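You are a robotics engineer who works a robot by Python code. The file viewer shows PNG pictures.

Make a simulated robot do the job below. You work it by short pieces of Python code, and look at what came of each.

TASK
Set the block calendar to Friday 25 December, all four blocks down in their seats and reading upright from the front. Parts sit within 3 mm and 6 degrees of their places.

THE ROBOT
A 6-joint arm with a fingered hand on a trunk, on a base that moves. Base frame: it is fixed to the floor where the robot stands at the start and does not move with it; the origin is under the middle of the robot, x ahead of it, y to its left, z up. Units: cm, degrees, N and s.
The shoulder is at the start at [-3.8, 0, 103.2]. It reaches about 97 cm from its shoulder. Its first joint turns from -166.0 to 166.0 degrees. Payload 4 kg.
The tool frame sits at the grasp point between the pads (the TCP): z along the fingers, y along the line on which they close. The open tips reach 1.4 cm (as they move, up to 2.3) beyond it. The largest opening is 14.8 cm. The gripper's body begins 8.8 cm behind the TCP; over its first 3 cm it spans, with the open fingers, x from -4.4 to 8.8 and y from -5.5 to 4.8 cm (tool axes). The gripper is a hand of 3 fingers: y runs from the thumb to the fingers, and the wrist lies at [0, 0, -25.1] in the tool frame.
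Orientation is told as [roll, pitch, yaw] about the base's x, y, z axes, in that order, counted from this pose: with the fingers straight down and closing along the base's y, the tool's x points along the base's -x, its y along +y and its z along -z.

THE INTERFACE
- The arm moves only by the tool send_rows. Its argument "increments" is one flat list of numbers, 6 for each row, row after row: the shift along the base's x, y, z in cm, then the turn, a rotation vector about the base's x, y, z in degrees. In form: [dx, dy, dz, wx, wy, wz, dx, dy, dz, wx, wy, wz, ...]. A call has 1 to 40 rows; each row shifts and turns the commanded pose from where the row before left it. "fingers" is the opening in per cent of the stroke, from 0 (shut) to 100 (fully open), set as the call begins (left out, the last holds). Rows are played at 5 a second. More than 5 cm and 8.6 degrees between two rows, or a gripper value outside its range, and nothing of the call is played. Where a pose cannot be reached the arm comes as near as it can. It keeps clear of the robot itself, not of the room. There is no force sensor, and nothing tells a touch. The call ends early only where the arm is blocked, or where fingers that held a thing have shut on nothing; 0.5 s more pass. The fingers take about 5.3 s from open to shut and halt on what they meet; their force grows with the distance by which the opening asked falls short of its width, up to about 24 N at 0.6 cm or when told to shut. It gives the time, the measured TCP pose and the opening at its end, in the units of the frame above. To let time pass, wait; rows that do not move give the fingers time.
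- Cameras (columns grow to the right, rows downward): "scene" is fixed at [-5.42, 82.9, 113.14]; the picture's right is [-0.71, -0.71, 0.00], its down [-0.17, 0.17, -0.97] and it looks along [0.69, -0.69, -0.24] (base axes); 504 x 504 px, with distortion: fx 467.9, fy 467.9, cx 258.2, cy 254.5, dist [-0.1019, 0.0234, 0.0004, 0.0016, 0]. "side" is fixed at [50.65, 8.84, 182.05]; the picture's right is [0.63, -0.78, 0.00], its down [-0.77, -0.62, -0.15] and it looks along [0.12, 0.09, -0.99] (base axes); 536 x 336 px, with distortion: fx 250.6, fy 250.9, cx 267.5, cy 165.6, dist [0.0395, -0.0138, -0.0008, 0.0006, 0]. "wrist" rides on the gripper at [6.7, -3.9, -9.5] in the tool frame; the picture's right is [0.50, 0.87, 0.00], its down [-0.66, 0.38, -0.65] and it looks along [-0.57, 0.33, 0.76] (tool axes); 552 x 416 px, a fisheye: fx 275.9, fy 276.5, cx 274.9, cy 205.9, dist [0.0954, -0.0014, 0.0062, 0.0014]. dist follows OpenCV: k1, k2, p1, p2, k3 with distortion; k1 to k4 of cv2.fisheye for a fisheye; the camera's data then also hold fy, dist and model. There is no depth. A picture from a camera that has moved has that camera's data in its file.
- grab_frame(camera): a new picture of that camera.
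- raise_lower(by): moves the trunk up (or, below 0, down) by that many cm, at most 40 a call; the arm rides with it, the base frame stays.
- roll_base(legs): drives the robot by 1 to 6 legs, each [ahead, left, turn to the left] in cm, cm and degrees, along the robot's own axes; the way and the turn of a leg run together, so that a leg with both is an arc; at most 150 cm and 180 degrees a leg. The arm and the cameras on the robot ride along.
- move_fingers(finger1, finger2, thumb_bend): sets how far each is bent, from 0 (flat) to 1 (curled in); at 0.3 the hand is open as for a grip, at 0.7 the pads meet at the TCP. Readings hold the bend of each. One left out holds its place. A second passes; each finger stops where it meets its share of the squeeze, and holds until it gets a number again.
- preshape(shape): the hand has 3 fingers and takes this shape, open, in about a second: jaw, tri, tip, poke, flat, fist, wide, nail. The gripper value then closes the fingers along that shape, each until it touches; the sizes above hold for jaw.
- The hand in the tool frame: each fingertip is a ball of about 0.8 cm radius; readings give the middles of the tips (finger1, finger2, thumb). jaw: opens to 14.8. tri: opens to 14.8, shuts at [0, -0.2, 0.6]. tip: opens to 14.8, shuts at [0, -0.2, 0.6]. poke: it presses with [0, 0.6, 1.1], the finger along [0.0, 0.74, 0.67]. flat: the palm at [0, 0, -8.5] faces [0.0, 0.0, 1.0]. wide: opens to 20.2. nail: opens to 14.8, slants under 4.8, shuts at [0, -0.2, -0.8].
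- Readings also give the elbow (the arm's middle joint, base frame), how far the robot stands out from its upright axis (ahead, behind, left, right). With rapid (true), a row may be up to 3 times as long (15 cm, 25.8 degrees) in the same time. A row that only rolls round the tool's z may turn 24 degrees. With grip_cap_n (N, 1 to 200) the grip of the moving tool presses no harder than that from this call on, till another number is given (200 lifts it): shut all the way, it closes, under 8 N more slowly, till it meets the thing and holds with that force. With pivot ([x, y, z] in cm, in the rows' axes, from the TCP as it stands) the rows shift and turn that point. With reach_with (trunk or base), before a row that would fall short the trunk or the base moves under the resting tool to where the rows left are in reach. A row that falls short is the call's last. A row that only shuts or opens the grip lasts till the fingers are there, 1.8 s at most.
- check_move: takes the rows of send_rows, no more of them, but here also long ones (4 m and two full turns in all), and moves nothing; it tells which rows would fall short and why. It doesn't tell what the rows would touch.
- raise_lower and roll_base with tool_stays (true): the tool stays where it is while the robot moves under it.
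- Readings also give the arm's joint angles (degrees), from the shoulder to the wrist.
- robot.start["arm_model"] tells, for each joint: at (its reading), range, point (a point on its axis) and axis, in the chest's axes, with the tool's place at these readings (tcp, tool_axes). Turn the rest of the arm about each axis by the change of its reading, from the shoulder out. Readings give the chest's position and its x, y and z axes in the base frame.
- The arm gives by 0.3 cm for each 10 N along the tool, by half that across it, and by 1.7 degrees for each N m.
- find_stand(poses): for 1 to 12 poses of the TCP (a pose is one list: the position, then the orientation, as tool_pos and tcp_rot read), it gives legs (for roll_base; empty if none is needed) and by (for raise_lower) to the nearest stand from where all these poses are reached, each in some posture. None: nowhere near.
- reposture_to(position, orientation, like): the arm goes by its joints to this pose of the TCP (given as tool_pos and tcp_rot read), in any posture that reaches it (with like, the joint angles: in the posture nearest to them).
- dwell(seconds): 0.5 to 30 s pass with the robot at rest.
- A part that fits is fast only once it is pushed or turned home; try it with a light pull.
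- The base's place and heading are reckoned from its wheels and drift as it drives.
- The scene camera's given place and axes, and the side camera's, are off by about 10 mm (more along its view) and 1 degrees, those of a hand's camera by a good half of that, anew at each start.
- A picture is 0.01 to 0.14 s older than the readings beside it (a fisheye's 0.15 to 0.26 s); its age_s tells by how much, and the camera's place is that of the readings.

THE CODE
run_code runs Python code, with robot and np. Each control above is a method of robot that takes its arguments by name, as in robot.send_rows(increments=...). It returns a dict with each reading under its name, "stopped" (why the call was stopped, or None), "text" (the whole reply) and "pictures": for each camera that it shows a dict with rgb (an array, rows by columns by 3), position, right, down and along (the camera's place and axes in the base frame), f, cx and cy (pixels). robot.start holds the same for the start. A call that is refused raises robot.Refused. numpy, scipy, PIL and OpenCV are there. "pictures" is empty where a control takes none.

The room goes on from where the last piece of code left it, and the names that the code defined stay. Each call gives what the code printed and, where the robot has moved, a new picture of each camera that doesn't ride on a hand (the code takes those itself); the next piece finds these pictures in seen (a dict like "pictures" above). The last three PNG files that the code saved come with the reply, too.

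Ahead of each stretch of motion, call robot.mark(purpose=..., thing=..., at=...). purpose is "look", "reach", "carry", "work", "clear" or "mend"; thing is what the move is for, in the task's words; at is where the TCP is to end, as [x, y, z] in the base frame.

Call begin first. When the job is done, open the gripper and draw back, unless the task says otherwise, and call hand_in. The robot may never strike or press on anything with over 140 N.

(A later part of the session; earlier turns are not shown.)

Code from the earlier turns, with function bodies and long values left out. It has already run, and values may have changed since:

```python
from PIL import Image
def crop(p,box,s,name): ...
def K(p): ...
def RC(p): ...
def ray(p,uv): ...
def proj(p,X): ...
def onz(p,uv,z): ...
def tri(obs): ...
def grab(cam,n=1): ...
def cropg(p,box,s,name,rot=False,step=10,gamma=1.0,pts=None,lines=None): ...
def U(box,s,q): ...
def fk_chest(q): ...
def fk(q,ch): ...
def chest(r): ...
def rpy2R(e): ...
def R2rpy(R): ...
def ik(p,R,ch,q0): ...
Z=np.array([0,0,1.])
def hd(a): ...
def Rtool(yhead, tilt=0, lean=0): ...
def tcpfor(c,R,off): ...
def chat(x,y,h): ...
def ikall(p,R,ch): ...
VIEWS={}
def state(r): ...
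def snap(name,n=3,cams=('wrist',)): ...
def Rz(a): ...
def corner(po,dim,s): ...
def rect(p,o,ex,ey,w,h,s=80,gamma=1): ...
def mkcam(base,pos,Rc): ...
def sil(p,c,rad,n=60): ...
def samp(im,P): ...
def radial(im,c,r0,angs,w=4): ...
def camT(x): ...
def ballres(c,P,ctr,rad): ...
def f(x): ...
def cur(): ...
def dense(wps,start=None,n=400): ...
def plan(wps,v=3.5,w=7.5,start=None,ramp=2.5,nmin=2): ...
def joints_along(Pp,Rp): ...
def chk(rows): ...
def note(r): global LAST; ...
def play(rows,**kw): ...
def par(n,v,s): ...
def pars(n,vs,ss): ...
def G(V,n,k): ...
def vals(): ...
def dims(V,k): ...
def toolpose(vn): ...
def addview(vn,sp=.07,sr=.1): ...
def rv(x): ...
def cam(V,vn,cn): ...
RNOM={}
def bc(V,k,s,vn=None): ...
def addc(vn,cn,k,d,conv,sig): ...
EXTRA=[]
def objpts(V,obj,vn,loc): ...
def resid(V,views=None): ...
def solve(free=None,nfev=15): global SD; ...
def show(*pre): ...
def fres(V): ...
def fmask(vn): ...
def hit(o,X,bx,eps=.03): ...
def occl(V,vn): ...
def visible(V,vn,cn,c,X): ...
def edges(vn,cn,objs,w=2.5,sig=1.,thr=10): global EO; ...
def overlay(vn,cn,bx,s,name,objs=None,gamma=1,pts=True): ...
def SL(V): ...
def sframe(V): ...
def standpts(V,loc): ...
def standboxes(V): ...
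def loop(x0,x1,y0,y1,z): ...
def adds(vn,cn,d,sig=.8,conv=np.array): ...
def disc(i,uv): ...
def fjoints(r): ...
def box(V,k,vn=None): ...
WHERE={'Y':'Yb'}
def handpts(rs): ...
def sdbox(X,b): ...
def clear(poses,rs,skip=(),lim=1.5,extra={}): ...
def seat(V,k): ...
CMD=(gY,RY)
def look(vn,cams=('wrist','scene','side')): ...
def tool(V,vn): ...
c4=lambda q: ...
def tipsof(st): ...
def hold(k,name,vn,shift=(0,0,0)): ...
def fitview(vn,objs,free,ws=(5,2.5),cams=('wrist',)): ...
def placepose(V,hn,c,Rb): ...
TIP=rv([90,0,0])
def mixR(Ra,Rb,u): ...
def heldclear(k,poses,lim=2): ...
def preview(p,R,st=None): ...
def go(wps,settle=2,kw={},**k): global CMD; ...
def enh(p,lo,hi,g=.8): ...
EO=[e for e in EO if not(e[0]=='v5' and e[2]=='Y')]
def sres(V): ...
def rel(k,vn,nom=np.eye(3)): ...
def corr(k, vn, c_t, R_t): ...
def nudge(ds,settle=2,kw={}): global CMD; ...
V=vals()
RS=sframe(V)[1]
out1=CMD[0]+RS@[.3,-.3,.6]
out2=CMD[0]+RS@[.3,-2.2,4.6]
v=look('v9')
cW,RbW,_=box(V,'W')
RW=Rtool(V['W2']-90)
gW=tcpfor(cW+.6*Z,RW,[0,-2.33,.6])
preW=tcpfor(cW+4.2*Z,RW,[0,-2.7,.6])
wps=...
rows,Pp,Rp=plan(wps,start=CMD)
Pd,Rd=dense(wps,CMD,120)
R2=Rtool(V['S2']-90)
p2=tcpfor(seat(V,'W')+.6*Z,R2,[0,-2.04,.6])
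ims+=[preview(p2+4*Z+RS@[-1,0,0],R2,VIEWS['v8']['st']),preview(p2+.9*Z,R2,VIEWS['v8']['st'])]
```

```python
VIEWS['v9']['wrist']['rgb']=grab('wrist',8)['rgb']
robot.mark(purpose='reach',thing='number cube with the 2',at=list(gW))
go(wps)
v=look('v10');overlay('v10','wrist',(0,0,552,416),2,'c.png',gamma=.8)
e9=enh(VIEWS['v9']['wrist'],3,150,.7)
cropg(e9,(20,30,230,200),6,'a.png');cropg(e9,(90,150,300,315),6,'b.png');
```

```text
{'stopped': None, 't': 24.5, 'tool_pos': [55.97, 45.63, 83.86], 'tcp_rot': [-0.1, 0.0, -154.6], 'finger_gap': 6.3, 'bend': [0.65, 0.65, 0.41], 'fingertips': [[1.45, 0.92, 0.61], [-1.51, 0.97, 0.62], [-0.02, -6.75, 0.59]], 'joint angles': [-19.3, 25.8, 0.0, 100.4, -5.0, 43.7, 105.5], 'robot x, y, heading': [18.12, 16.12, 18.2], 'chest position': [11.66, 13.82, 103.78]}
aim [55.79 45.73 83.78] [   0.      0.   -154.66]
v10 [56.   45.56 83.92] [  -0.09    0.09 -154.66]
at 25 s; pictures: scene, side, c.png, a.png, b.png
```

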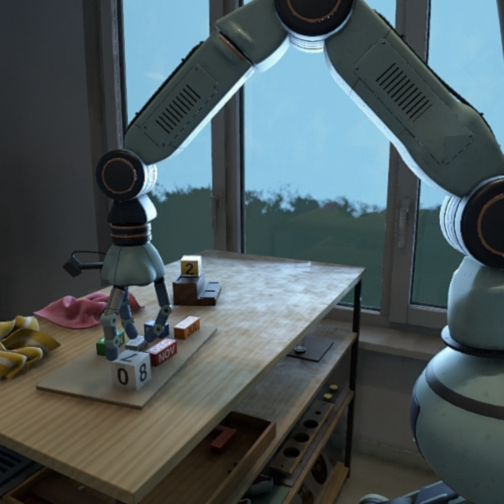

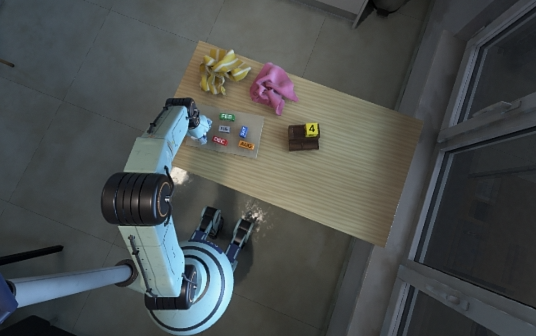

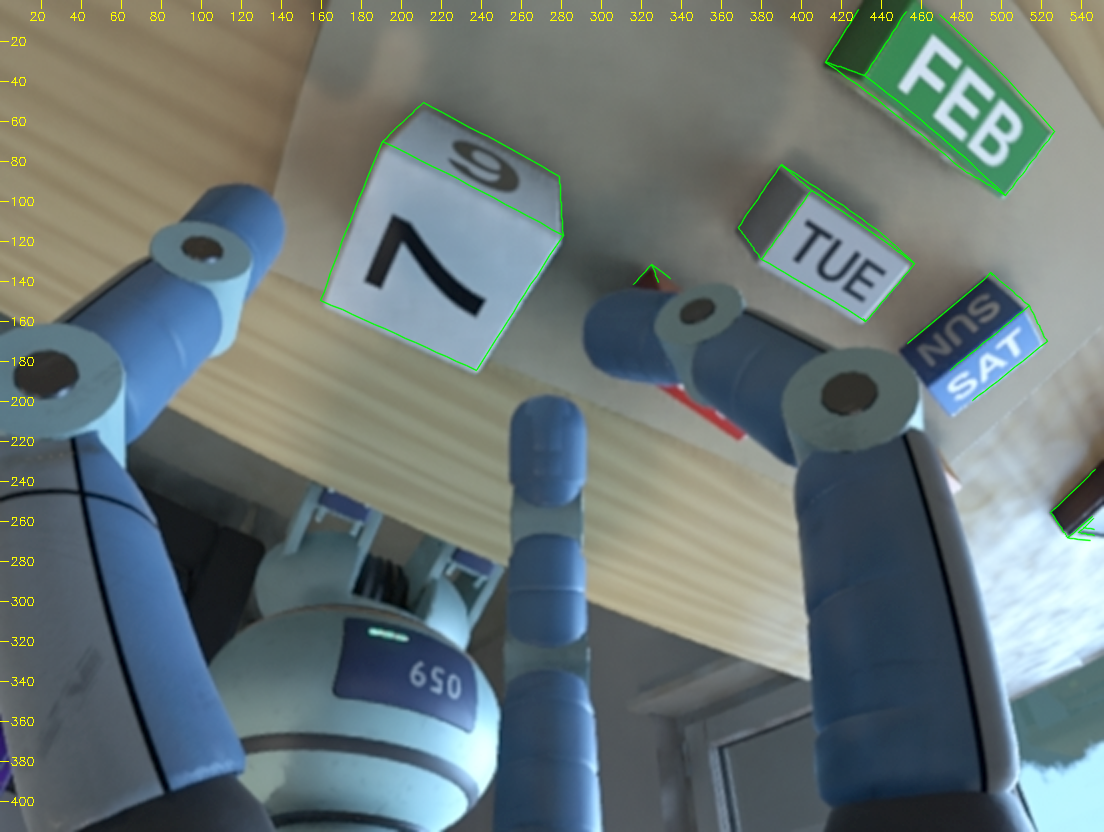

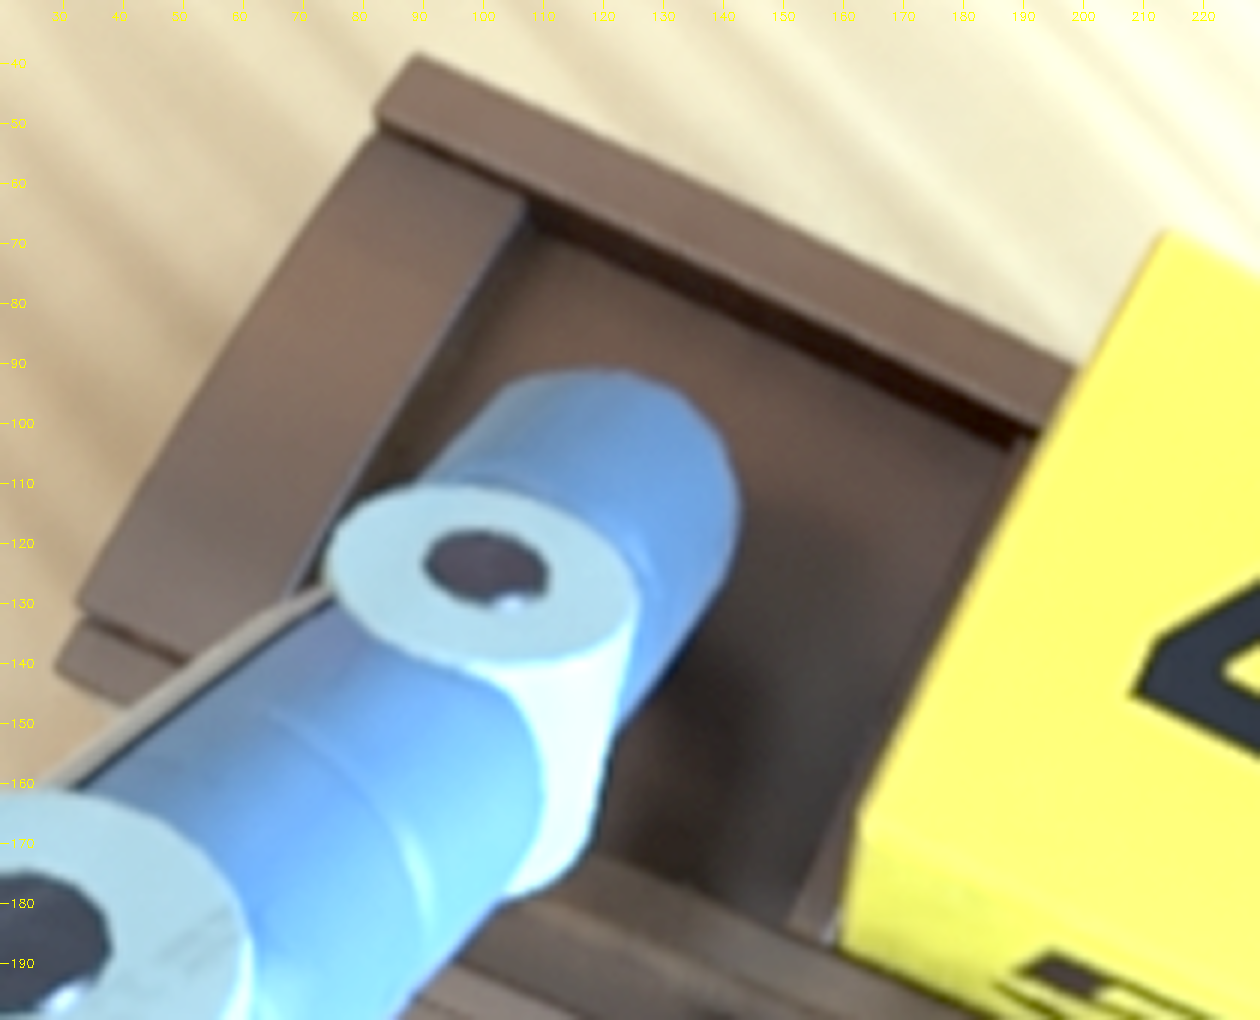

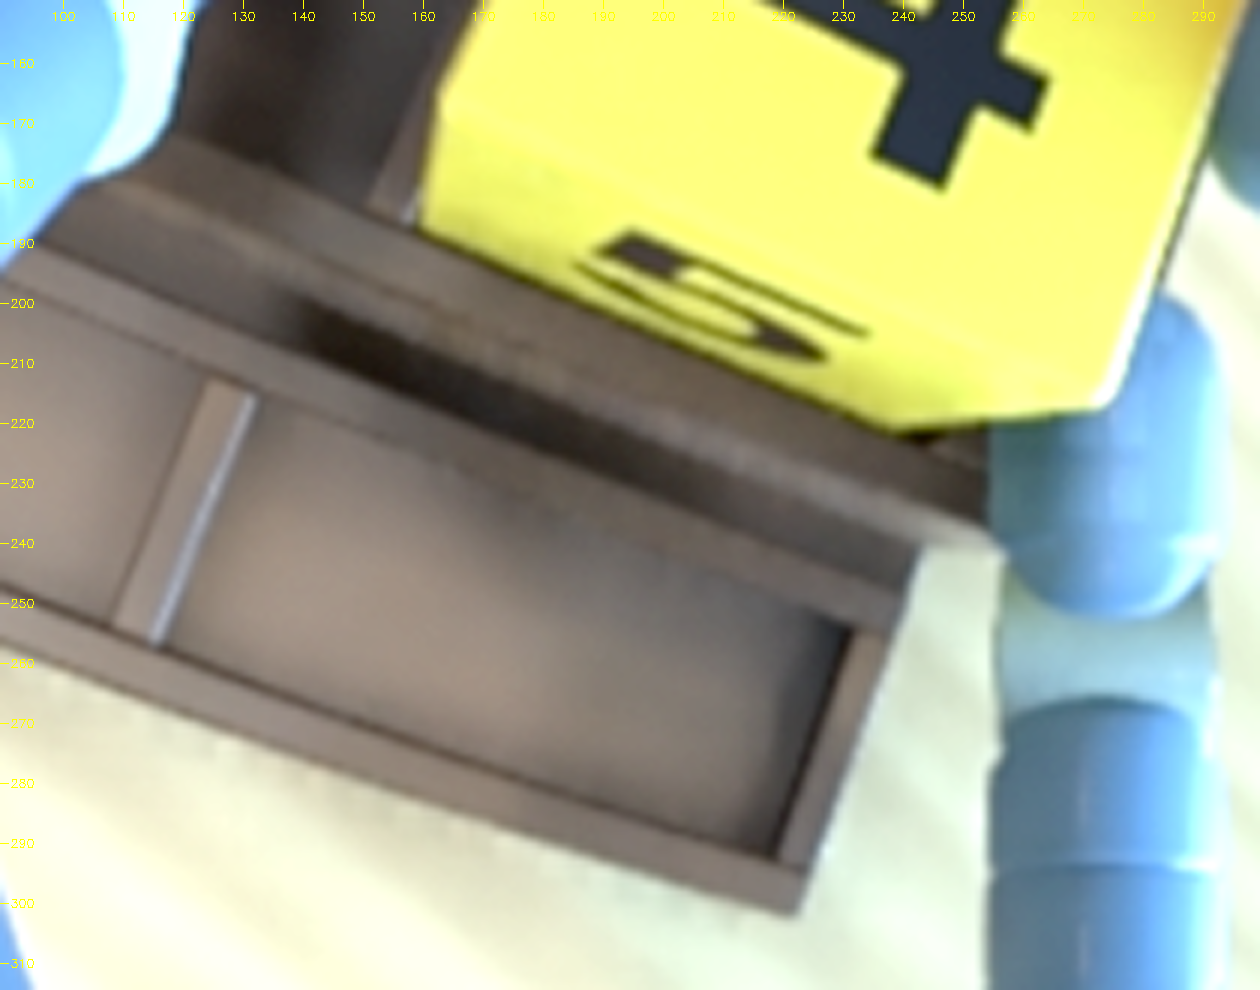

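```python
EO=[e for e in EO if not(e[0] in('v7','v8'))]
adds('v9','wrist',{(0,7,4):(415,46),(0,4,4):(47,664),(2,6,4):(530,194),(2,6,3):(537,233),(5,6,4):(1022,428),(5,5,4):(784,922),(6,5,4):(835,944)},.6,lambda q:U((20,30),6,q))
adds('v9','wrist',{(9,0,2):(798,921),(9,3,2):(907,602),(8,2,2):(852,624),(8,1,2):(773,861),(3,2,2):(205,374),(3,1,2):(108,625),(4,2,2):(260,396),(4,1,2):(161,650),(7,5,4):(925,447)},.5,lambda q:U((90,150),6,q))
def yres(V): return np.array([(V['p_Y2']-seat(V,'Y')[2])/.01])
EXTRA[:]=[fres,sres,yres]
solve(lambda n:n[:-1] in('n_v9',),nfev=20)
fitview('v9',['Y'],['p_Y'],(4,2));edges('v10','wrist',['W','T','E','F'],2.5);edges('v10','scene',['Y'],1.2)
act=lambda n:n[:-1] not in('n_v5','n_v7','n_v8','h_W')
solve(act,nfev=25)
show('wc','zb','zt','a','s','Lm','Lw','cl','S','SW','sx','sy','sz','W','D','F','n_v6','n_v9','n_v10');rel('Y','v9',TIP)
V=vals();p,R=tool(V,'v10');cW,RbW,_=box(V,'W');print(R.T@(cW-p))
overlay('v9','wrist',(20,20,320,320),4,'c.png',gamma=.6);overlay('v10','wrist',(140,0,552,220),3,'b.png');
```

```text
rms 0.463 1616
rms 0.461 1664
rms 0.458 1659
rms 0.457 1983
wc [-0.54  0.33  0.62  0.61 -0.77  0.3 ] +- [0.04 0.03 0.08 0.08 0.09 0.05]
zb [76.78] +- [0.05]
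zt [76.] +- [0.07]
a [4.34] +- [0.01]
s [2.31] +- [0.01]
Lm [6.06] +- [0.02]
Lw [4.39] +- [0.02]
cl [0.24] +- [0.03]
S [ 77.72   9.77 -47.85] +- [0.06 0.05 0.12]
SW [6.21] +- [0.02]
sx [-5.72 -4.71 -1.09 -0.58 -0.16  0.17  4.74  5.72] +- [0.03 0.02 0.02 0.02 0.02 0.03 0.03 0.03]
sy [0.56 3.1  3.55 4.17 4.62 9.24 9.97] +- [0.02 0.02 0.03 0.03 0.03 0.03 0.04]
sz [1.53 2.06 4.98 5.56] +- [0.11 0.07 0.06 0.05]
W [54.59 48.14 25.44] +- [0.05 0.04 0.15]
D [ 58.32  39.91 -70.23] +- [0.05 0.06 0.57]
F [67.65 34.58 18.85] +- [0.05 0.04 0.62]
n_v6 [ 0.07 -0.04 -0.1  -0.07 -0.03  0.03] +- [0.05 0.05 0.05 0.09 0.09 0.08]
n_v9 [-0.08  0.04  0.13  0.02  0.03 -0.03] +- [0.05 0.05 0.05 0.09 0.1  0.08]
n_v10 [ 0.03  0.01  0.05 -0.03 -0.   -0.   -0.03] +- [0.09 0.05 0.04 0.03 0.09 0.09 0.09]
Y from seat [-0.01 -0.01 -0.  ] turn [ 0.01 -0.02 -0.18]
[-0.22 -2.89  4.94]
at 25 s; pictures: c.png, b.png
```

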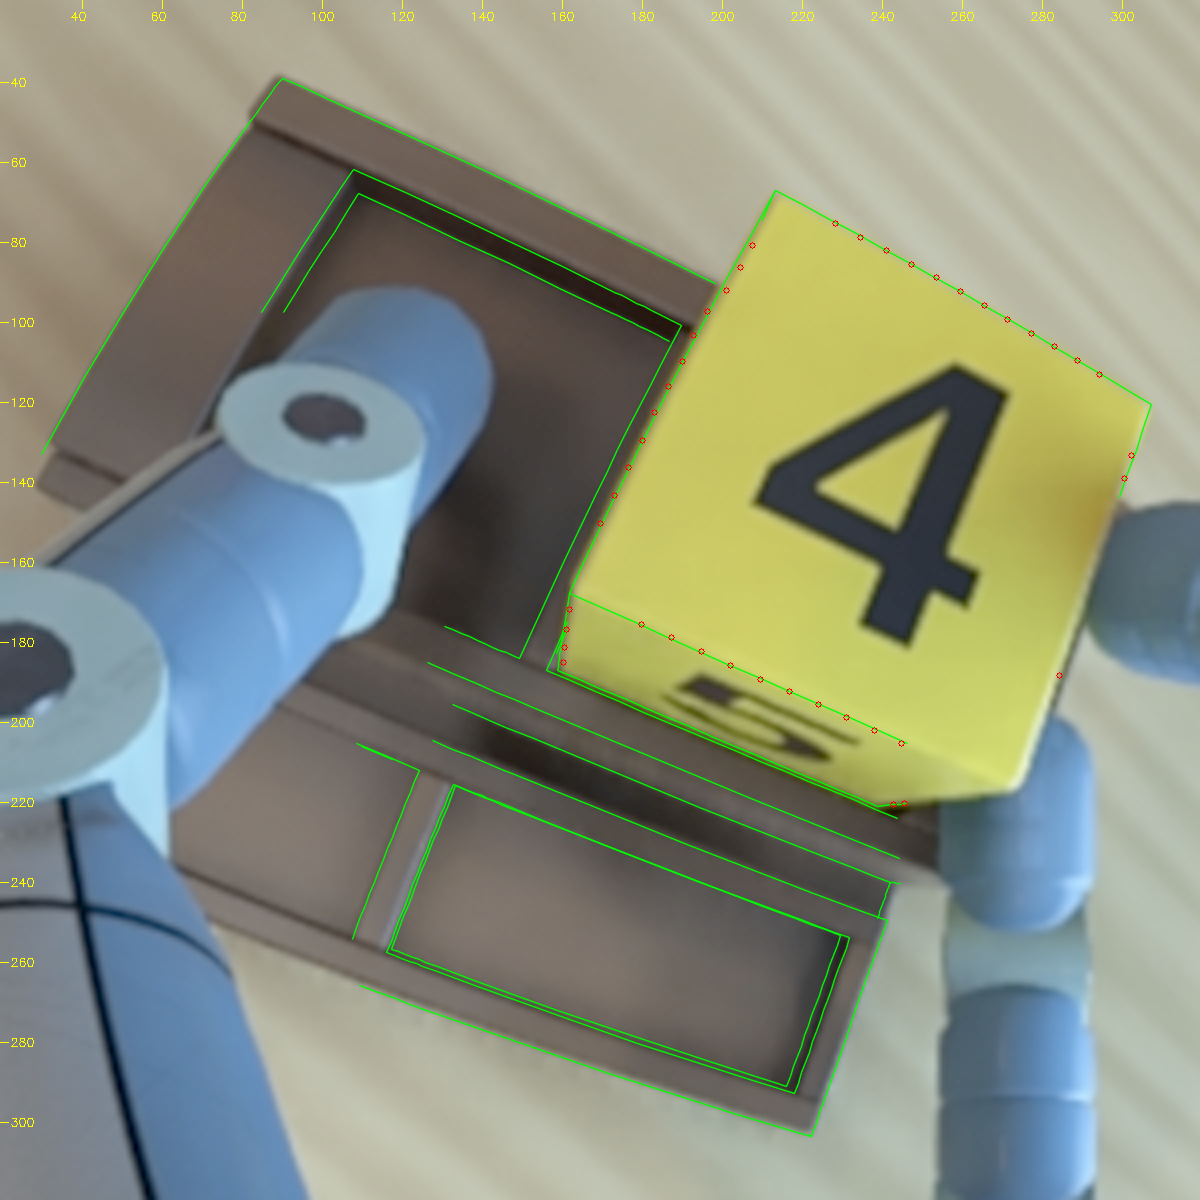

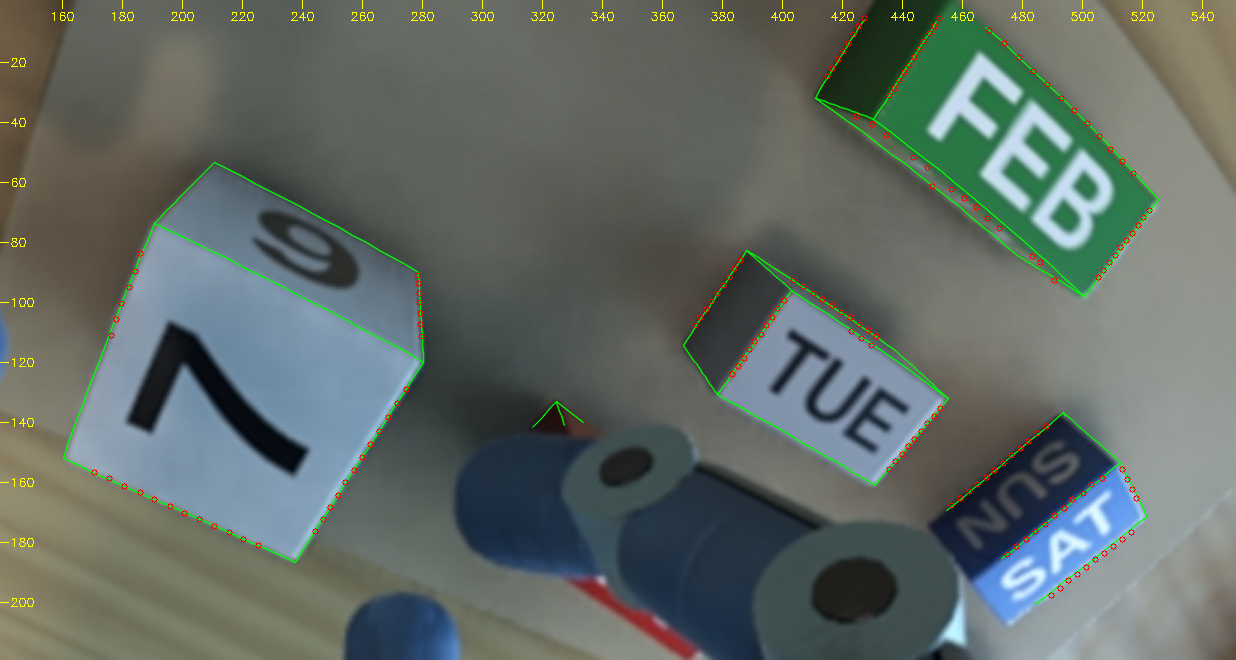

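```python
def aimat(vn,p_t,R_t):
    # commanded pose for a wanted true pose, allowing for the arm's present small error
    p,R=tool(vals(),vn);return p_t+(CMD[0]-p),R_t
RW=Rtool(V['W2']-90);gW=tcpfor(cW,RW,[0,-2.28,1.2])
robot.mark(purpose='reach',thing='number cube with the 2',at=list(gW))
go([aimat('v10',tcpfor(cW,RW,[0,-2.55,2.6]),RW),aimat('v10',gW,RW)],v=1.5,settle=1)
v=look('v11',('wrist',));fitview('v11',['W','T','E'],['n_v11'],(4,2));V=vals();p,R=tool(V,'v11');off=R.T@(cW-p);print(off);show('n_v11')
overlay('v11','wrist',(0,0,552,416),2,'b.png',gamma=.8)
if np.abs(off-[0,-2.28,1.2]).max()<.3:
    note(robot.move_fingers(finger1=.685,finger2=.685,thumb_bend=.56))
    v=look('v12',('wrist',));overlay('v12','wrist',(0,0,552,416),2,'c.png',gamma=.8)
```

```text
{'stopped': None, 't': 25.8, 'tool_pos': [55.41, 46.24, 79.97], 'tcp_rot': [-0.1, 0.0, -154.6], 'finger_gap': 6.3, 'bend': [0.65, 0.65, 0.41], 'fingertips': [[1.45, 0.92, 0.61], [-1.51, 0.97, 0.62], [-0.02, -6.75, 0.59]], 'joint angles': [-19.8, 29.7, 0.0, 101.2, -5.6, 39.0, 106.8], 'robot x, y, heading': [18.12, 16.12, 18.2], 'chest position': [11.65, 13.82, 103.78]}
aim [55.35 46.2  80.04] [   0.      0.   -154.56]
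v11 [55.47 46.15 80.06] [  -0.1     0.06 -154.62]
rms 0.492 1952
rms 0.474 2031
[-0.05 -2.25  1.44]
n_v11 [-0.03  0.13 -0.02  0.33 -0.04 -0.03  0.04] +- [0.   0.01 0.01 0.01 0.08 0.08 0.05]
{'stopped': None, 't': 27.1, 'tool_pos': [55.41, 46.22, 80.02], 'tcp_rot': [-0.1, 0.1, -154.6], 'finger_gap': 4.07, 'bend': [0.66, 0.67, 0.51], 'fingertips': [[0.93, 0.85, 0.67], [-1.09, 0.92, 0.75], [-0.01, -4.66, 0.75]], 'joint angles': [-19.8, 29.6, 0.0, 101.3, -5.7, 39.0, 106.8], 'robot x, y, heading': [18.12, 16.12, 18.2], 'chest position': [11.65, 13.81, 103.78]}
v12 [55.49 46.15 80.16] [  -0.05    0.19 -154.6 ]
at 27 s; pictures: scene, side, b.png, c.png
```

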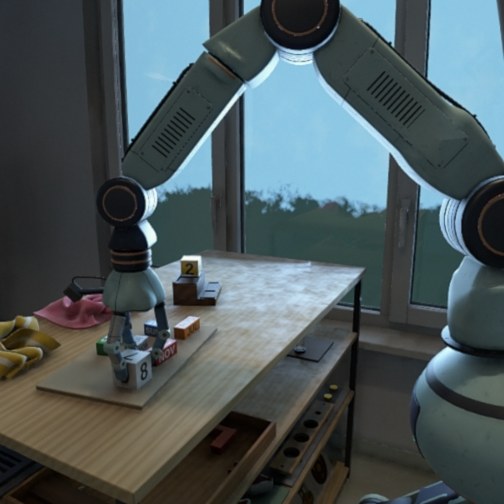

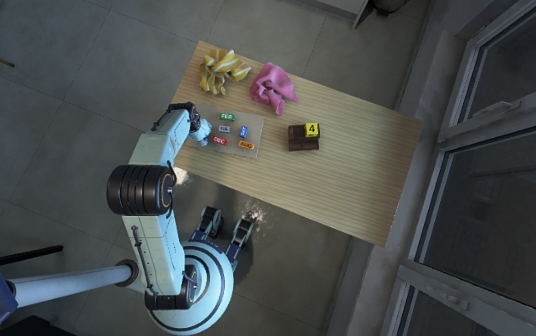

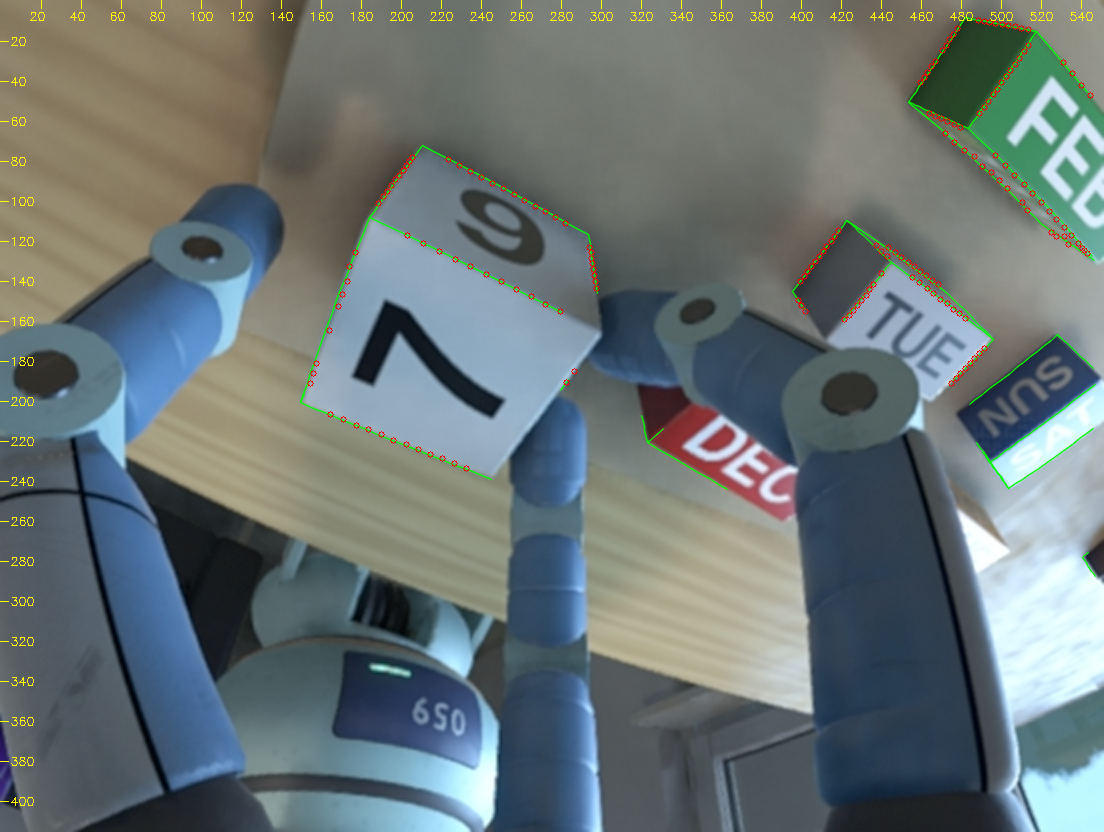

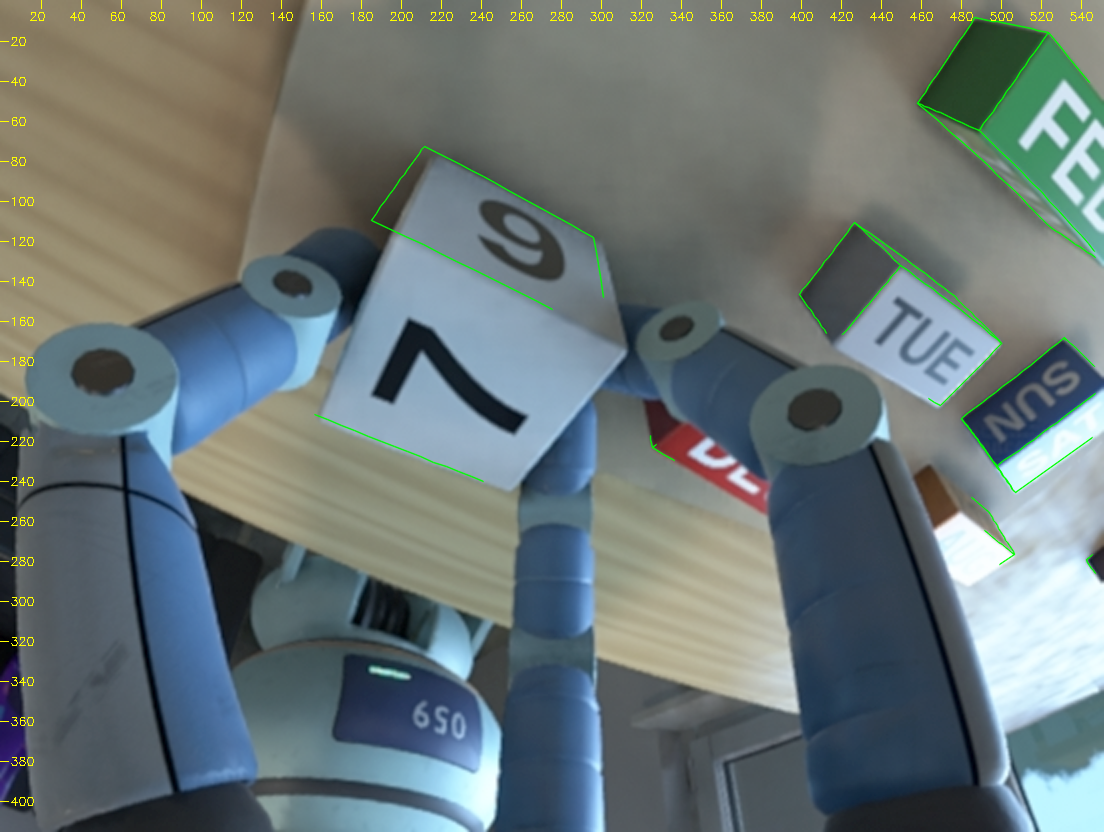

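```python
EO=[e for e in EO if e[0]!='v11']
hold('W','h_W','v12',(0,.45,0))
addc('v12','wrist','W',{(1,1,-1):(430,152),(1,1,1):(387,237),(1,-1,1):(629,352),(-1,-1,1):(516,492),(-1,1,1):(319,416),(1,-1,-1):(598,241)},lambda q:U((0,0),2,q),1.5)
solve(lambda n:n[:-1]=='h_W');fitview('v12',['W','T','E','F','D'],['h_W','n_v12'],(2.5,2));show('h_W','n_v12')
overlay('v12','wrist',(130,50,400,270),4,'c.png',gamma=.8)
V=vals();RS=sframe(V)[1];NW=rv([0,0,0])
pW,RWp=placepose(V,'h_W',seat(V,'W'),RS);print(pW,R2rpy(RWp))
hov=pW+RS@[-.35,0,2.6]
wps=[(CMD[0]+4*Z,CMD[1]),(np.r_[((CMD[0]+hov)/2)[:2],89.5],mixR(CMD[1],RWp,.55)),(hov+RS@[-1.8,0,1.8],RWp),(hov,RWp)]
rows,Pp,Rp=plan(wps,start=CMD);print(np.c_[Pp,joints_along(Pp,Rp)])
Pd,Rd=dense(wps,CMD,80);ps=list(zip(Pd,Rd.as_matrix()))
print(clear(ps,[1.3,1.3,4.7],skip='W'),heldclear('W',ps),clear([(pW,RWp)],[1.3,1.3,4.7],skip='W'))
```

```text
rms 0.458 1858
rms 0.458 2076
rms 0.456 2075
h_W [ 0.01 -1.86  1.15  1.43  0.03 -0.07] +- [0.02 0.02 0.03 0.58 0.23 0.45]
n_v12 [ 0.03  0.04  0.02 -0.06 -0.01  0.02  0.02] +- [0.   0.01 0.02 0.03 0.07 0.09 0.08]
[79.85 15.01 84.35] [  1.38   0.16 132.04]
[[ 55.35  46.2   80.04 -19.81  29.75   0.   101.17  -5.69  39.18 106.69   0.  ]
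 [ 55.35  46.2   81.09 -19.88  28.65   0.   101.06  -5.56  40.4  106.6    0.  ]
 [ 55.35  46.2   83.45 -20.05  26.25   0.   100.64  -5.31  43.22 106.39   0.  ]
 [ 56.46  44.79  85.87 -18.18  23.88   0.    99.82  -4.67  46.28 107.7    0.  ]
 [ 58.34  42.4   87.07 -14.81  22.9    0.    98.84  -3.89  48.06 110.09   0.  ]
 [ 60.29  39.92  87.94 -11.3   22.55   0.    97.49  -3.12  49.64 112.61   0.  ]
 [ 62.26  37.41  88.61  -7.76  22.69   0.    95.71  -2.37  51.19 115.21   0.  ]
 [ 64.26  34.86  89.11  -4.27  23.31   0.    93.51  -1.65  52.77 117.89   0.  ]
 [ 66.26  32.3   89.43  -0.84  24.4    0.    90.88  -0.96  54.35 120.64   0.  ]
 [ 68.27  29.72  89.5    2.47  25.99   0.    87.87  -0.32  55.87 123.46   0.  ]
 [ 70.26  27.12  89.46   5.65  27.95   0.    84.41   0.28  57.52 126.82   0.  ]
 [ 72.23  24.52  89.39   8.69  30.25   0.    80.39   0.84  59.44 130.5    0.  ]
 [ 74.21  21.92  89.28  11.56  32.92   0.    75.74   1.35  61.65 134.17   0.  ]
 [ 76.2   19.33  89.11  14.27  36.04   0.    70.33   1.82  64.19 137.39   0.  ]
 [ 78.24  16.79  88.79  16.76  39.75   0.    63.96   2.23  67.04 138.75   0.  ]
 [ 79.33  15.57  87.61  17.85  42.49   0.    60.77   2.41  67.55 137.66   0.  ]
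 [ 79.62  15.27  86.95  18.09  43.46   0.    60.04   2.45  67.32 137.4    0.  ]]
{'Y:f1.2t': (1.3, 79)} {'Y': (0.88, 79)} {'Y:f1.2': (0.06, 0), 'stand:f1.2t': (1.33, 0), 'stand:f2.2t': (1.32, 0), 'stand:th.2t': (1.2, 0)}
at 27 s; pictures: c.png
```

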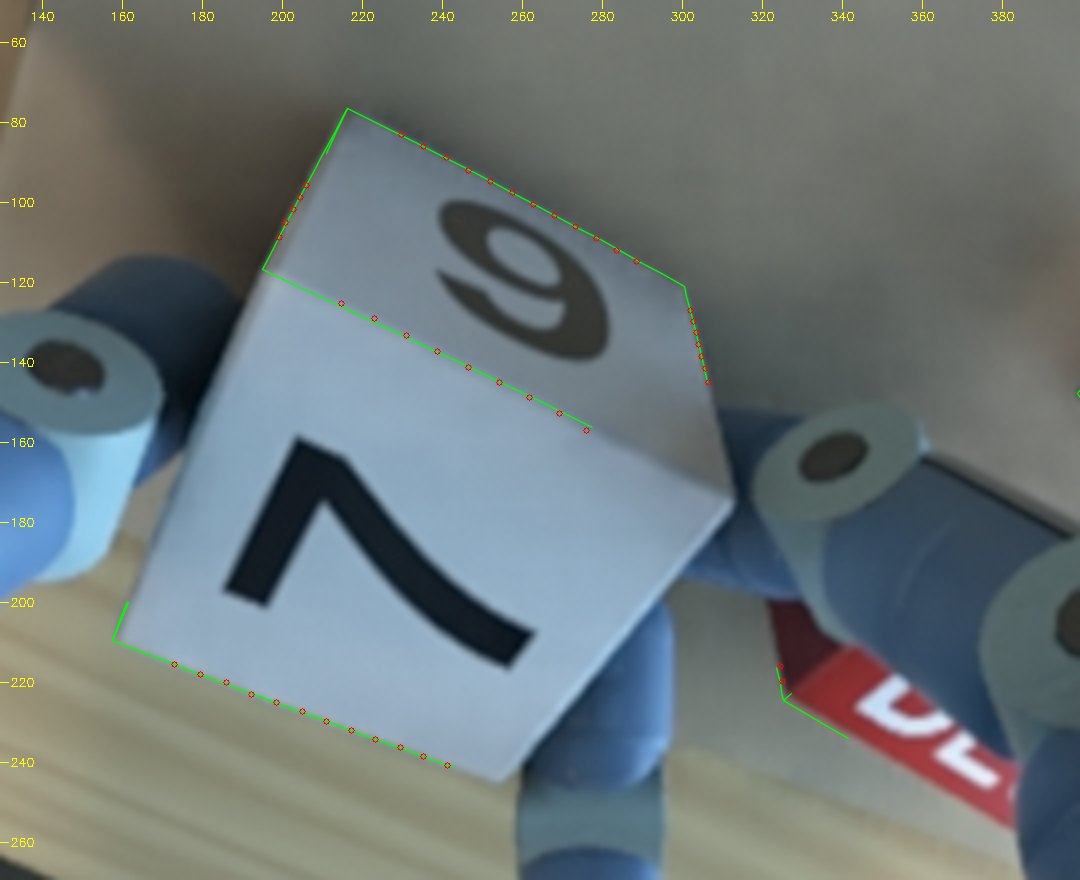

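```python
hov=pW+RS@[-.12,0,1.05]
wps=[(CMD[0]+4*Z,CMD[1]),(np.r_[((CMD[0]+hov)/2)[:2],89],mixR(CMD[1],RWp,.55)),(hov+RS@[-2.2,0,3.0],RWp),(hov+RS@[-.25,0,1.0],RWp),(hov,RWp)]
Pd,Rd=dense(wps,CMD,80);ps=list(zip(Pd,Rd.as_matrix()));print(heldclear('W',ps))
robot.mark(purpose='carry',thing='number cube with the 2',at=list(pW))
go(wps,settle=3)
v=look('v13');overlay('v13','wrist',(0,0,552,416),2,'b.png',gamma=.7)
fitview('v13',['W','Y'],['h_W','n_v13'],(5,2.5));show('h_W','n_v13');rel('W','v13')
overlay('v13','wrist',(130,0,450,270),4,'c.png',gamma=.7);overlay('v13','scene',(160,235,235,315),12,'a.png',gamma=.7);
```

```text
{'Y': (0.65, 79), 'stand': (0.47, 79)}
{'stopped': None, 't': 31.0, 'tool_pos': [79.79, 15.01, 85.34], 'tcp_rot': [1.2, 0.3, 132.1], 'finger_gap': 4.05, 'bend': [0.67, 0.67, 0.5], 'fingertips': [[0.93, 0.85, 0.67], [-1.09, 0.92, 0.75], [-0.01, -4.66, 0.75]], 'joint angles': [18.2, 44.4, 0.0, 60.7, 2.5, 65.5, 137.1], 'robot x, y, heading': [18.12, 16.12, 18.2], 'chest position': [11.65, 13.81, 103.78]}
aim [79.77 15.1  85.4 ] [  1.38   0.16 132.04]
v13 [79.85 14.96 85.43] [  1.21   0.34 132.12]
rms 0.456 2143
rms 0.457 2148
h_W [ 0.01 -1.88  1.16  1.59  0.55 -0.49] +- [0.02 0.02 0.02 0.45 0.2  0.41]
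n_v13 [-0.07  0.01  0.04 -0.07  0.01  0.01  0.01] +- [0.   0.01 0.01 0.02 0.1  0.1  0.1 ]
W from seat [0.01 0.03 1.01] turn [ 0.33 -0.69  0.52]
at 31 s; pictures: scene, side, b.png, c.png, a.png
```

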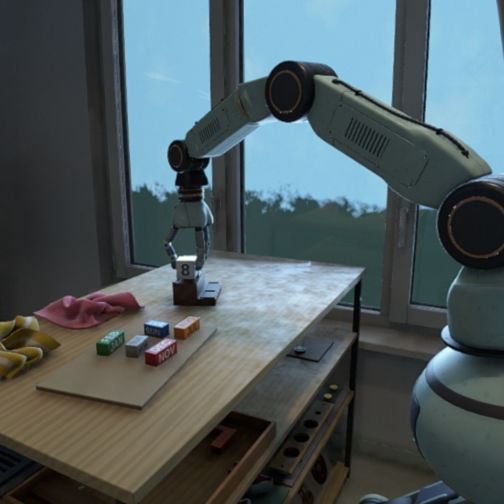

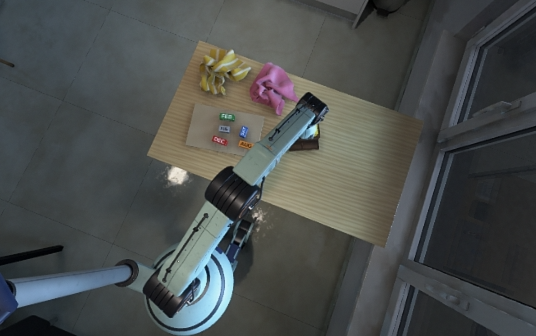

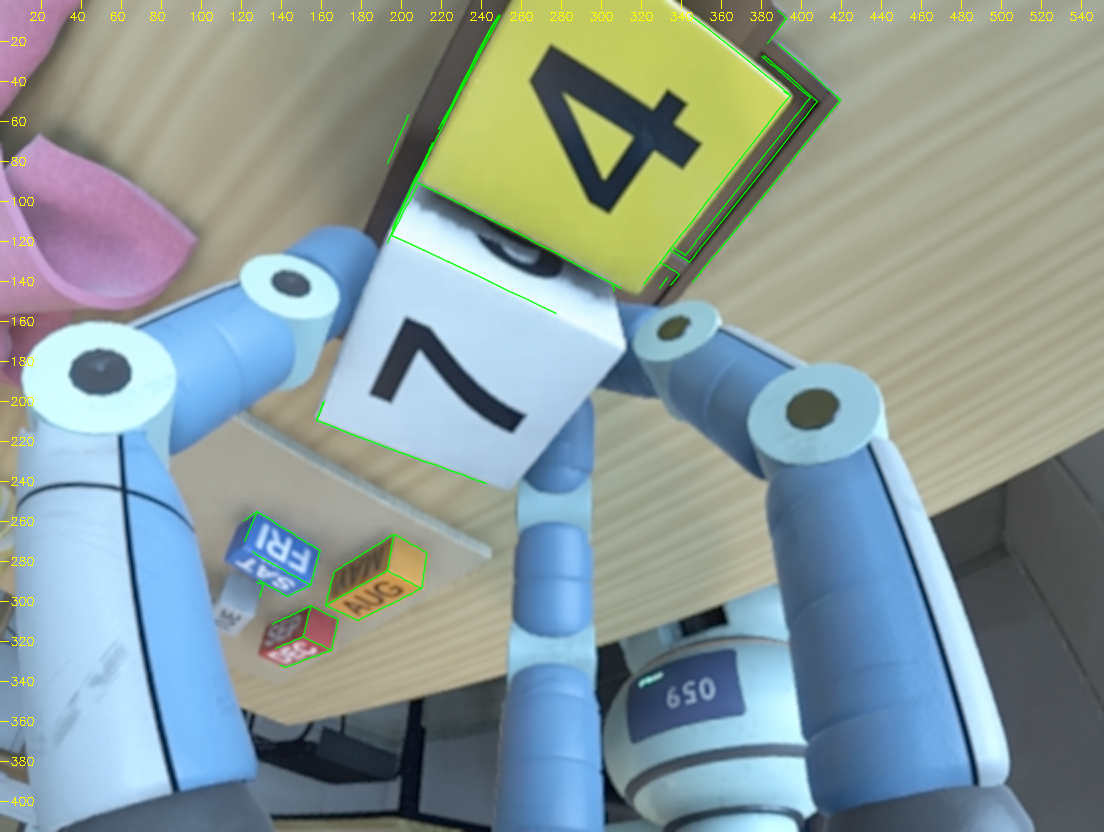

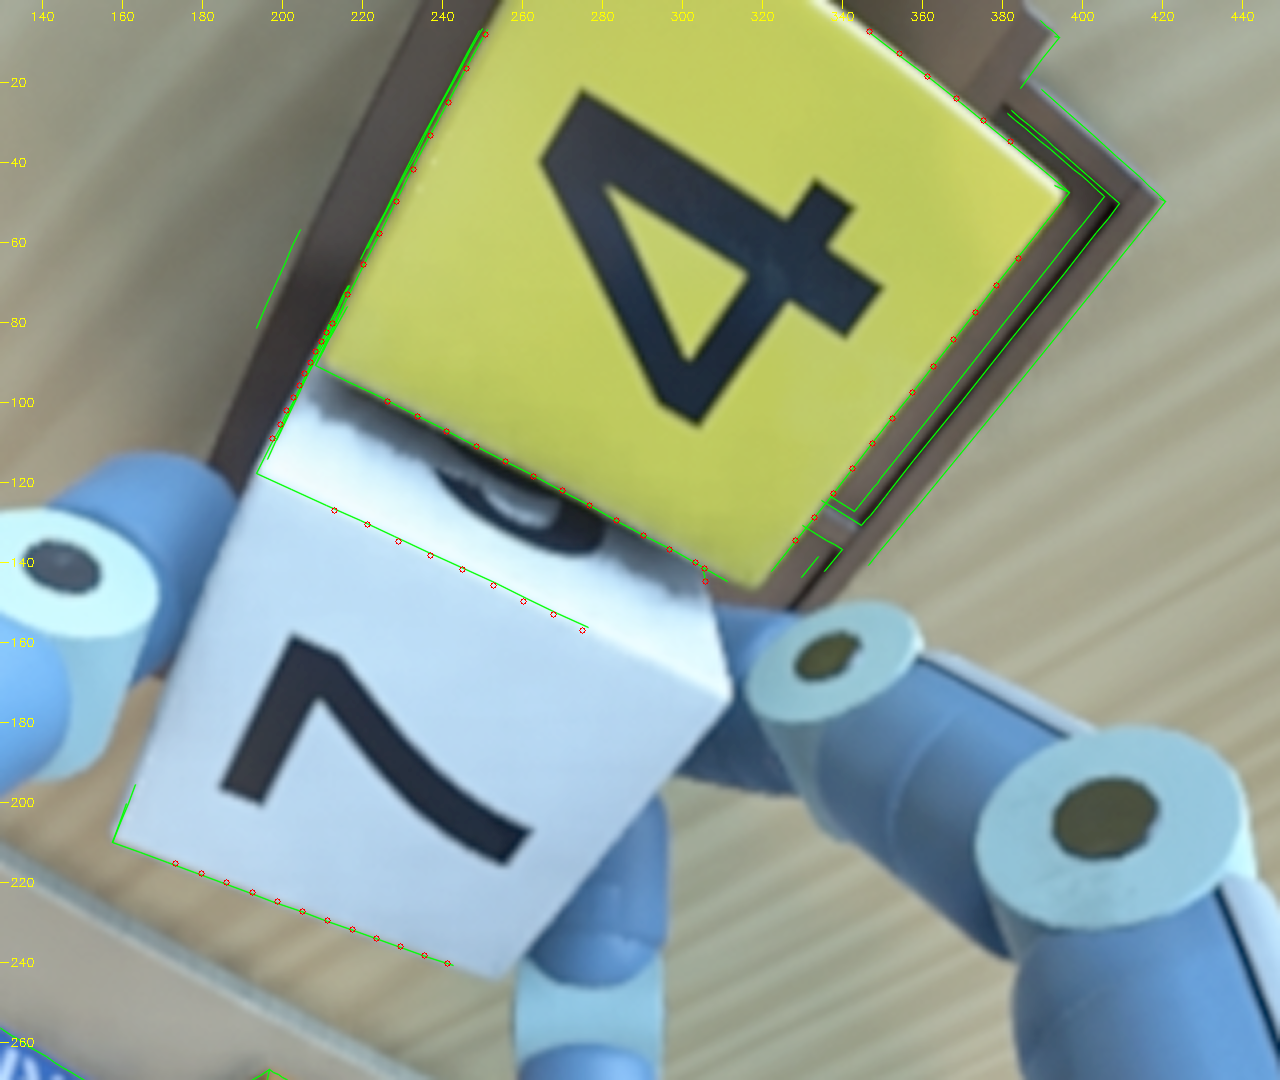

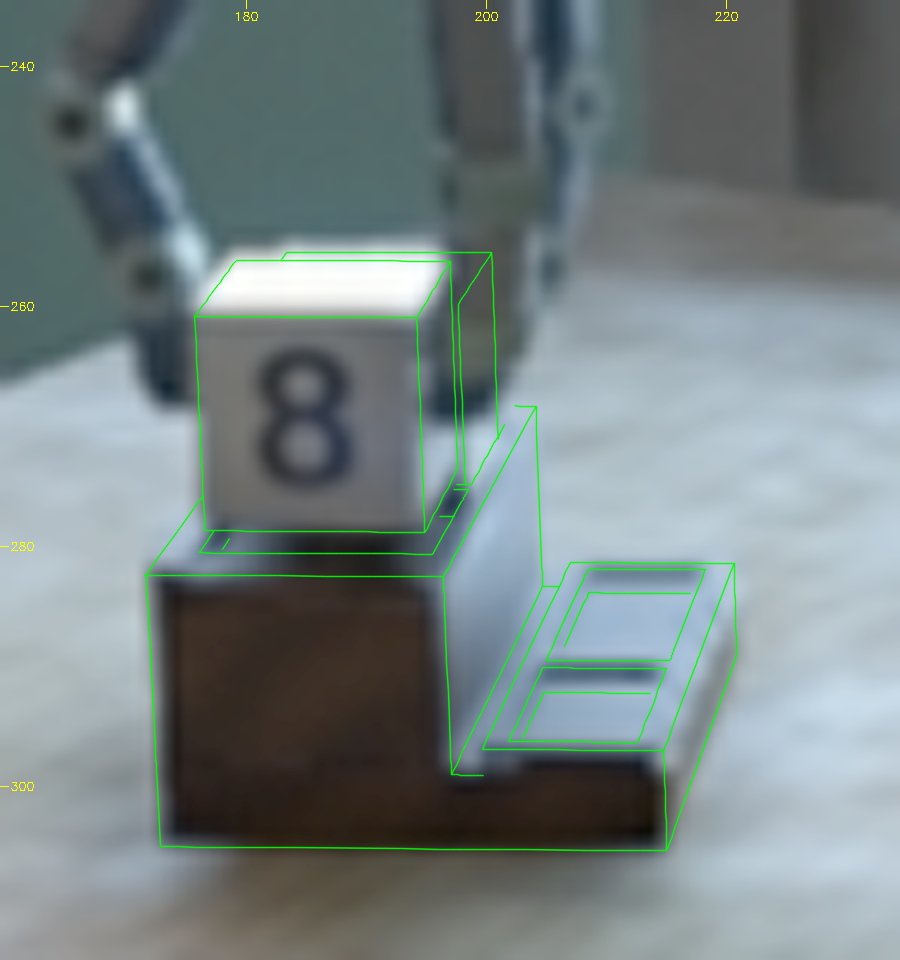

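```python
nudge([(-.02,-.02,-.2),(0,0,-.3),(0,0,-.3),(0,0,-.19)],settle=3)
v=look('v14')
fitview('v14',['Y'],['n_v14'],(5,2.5));show('n_v14');rel('W','v14')
overlay('v14','wrist',(130,0,450,270),4,'c.png',gamma=.7);overlay('v14','scene',(160,235,235,315),12,'a.png',gamma=.7);
```

```text
{'stopped': None, 't': 32.5, 'tool_pos': [79.77, 15.06, 84.75], 'tcp_rot': [0.7, 0.4, 132.1], 'finger_gap': 4.04, 'bend': [0.66, 0.67, 0.5], 'fingertips': [[1.13, 0.93, 0.73], [-1.09, 0.92, 0.75], [-0.02, -4.6, 0.61]], 'joint angles': [18.2, 44.5, 0.0, 61.8, 2.8, 63.9, 136.9], 'robot x, y, heading': [18.12, 16.12, 18.2], 'chest position': [11.6, 13.8, 103.78]}
aim [79.74 15.1  84.41] [  1.38   0.16 132.04]
v14 [79.76 14.98 84.77] [  0.66   0.35 132.12]
rms 0.454 2181
rms 0.454 2181
n_v14 [ 0.01 -0.    0.05 -0.01 -0.    0.    0.01] +- [0.   0.01 0.01 0.02 0.1  0.1  0.1 ]
W from seat [-0.08 -0.03  0.43] turn [ 0.87 -0.71  0.51]
at 33 s; pictures: scene, side, c.png, a.png
```

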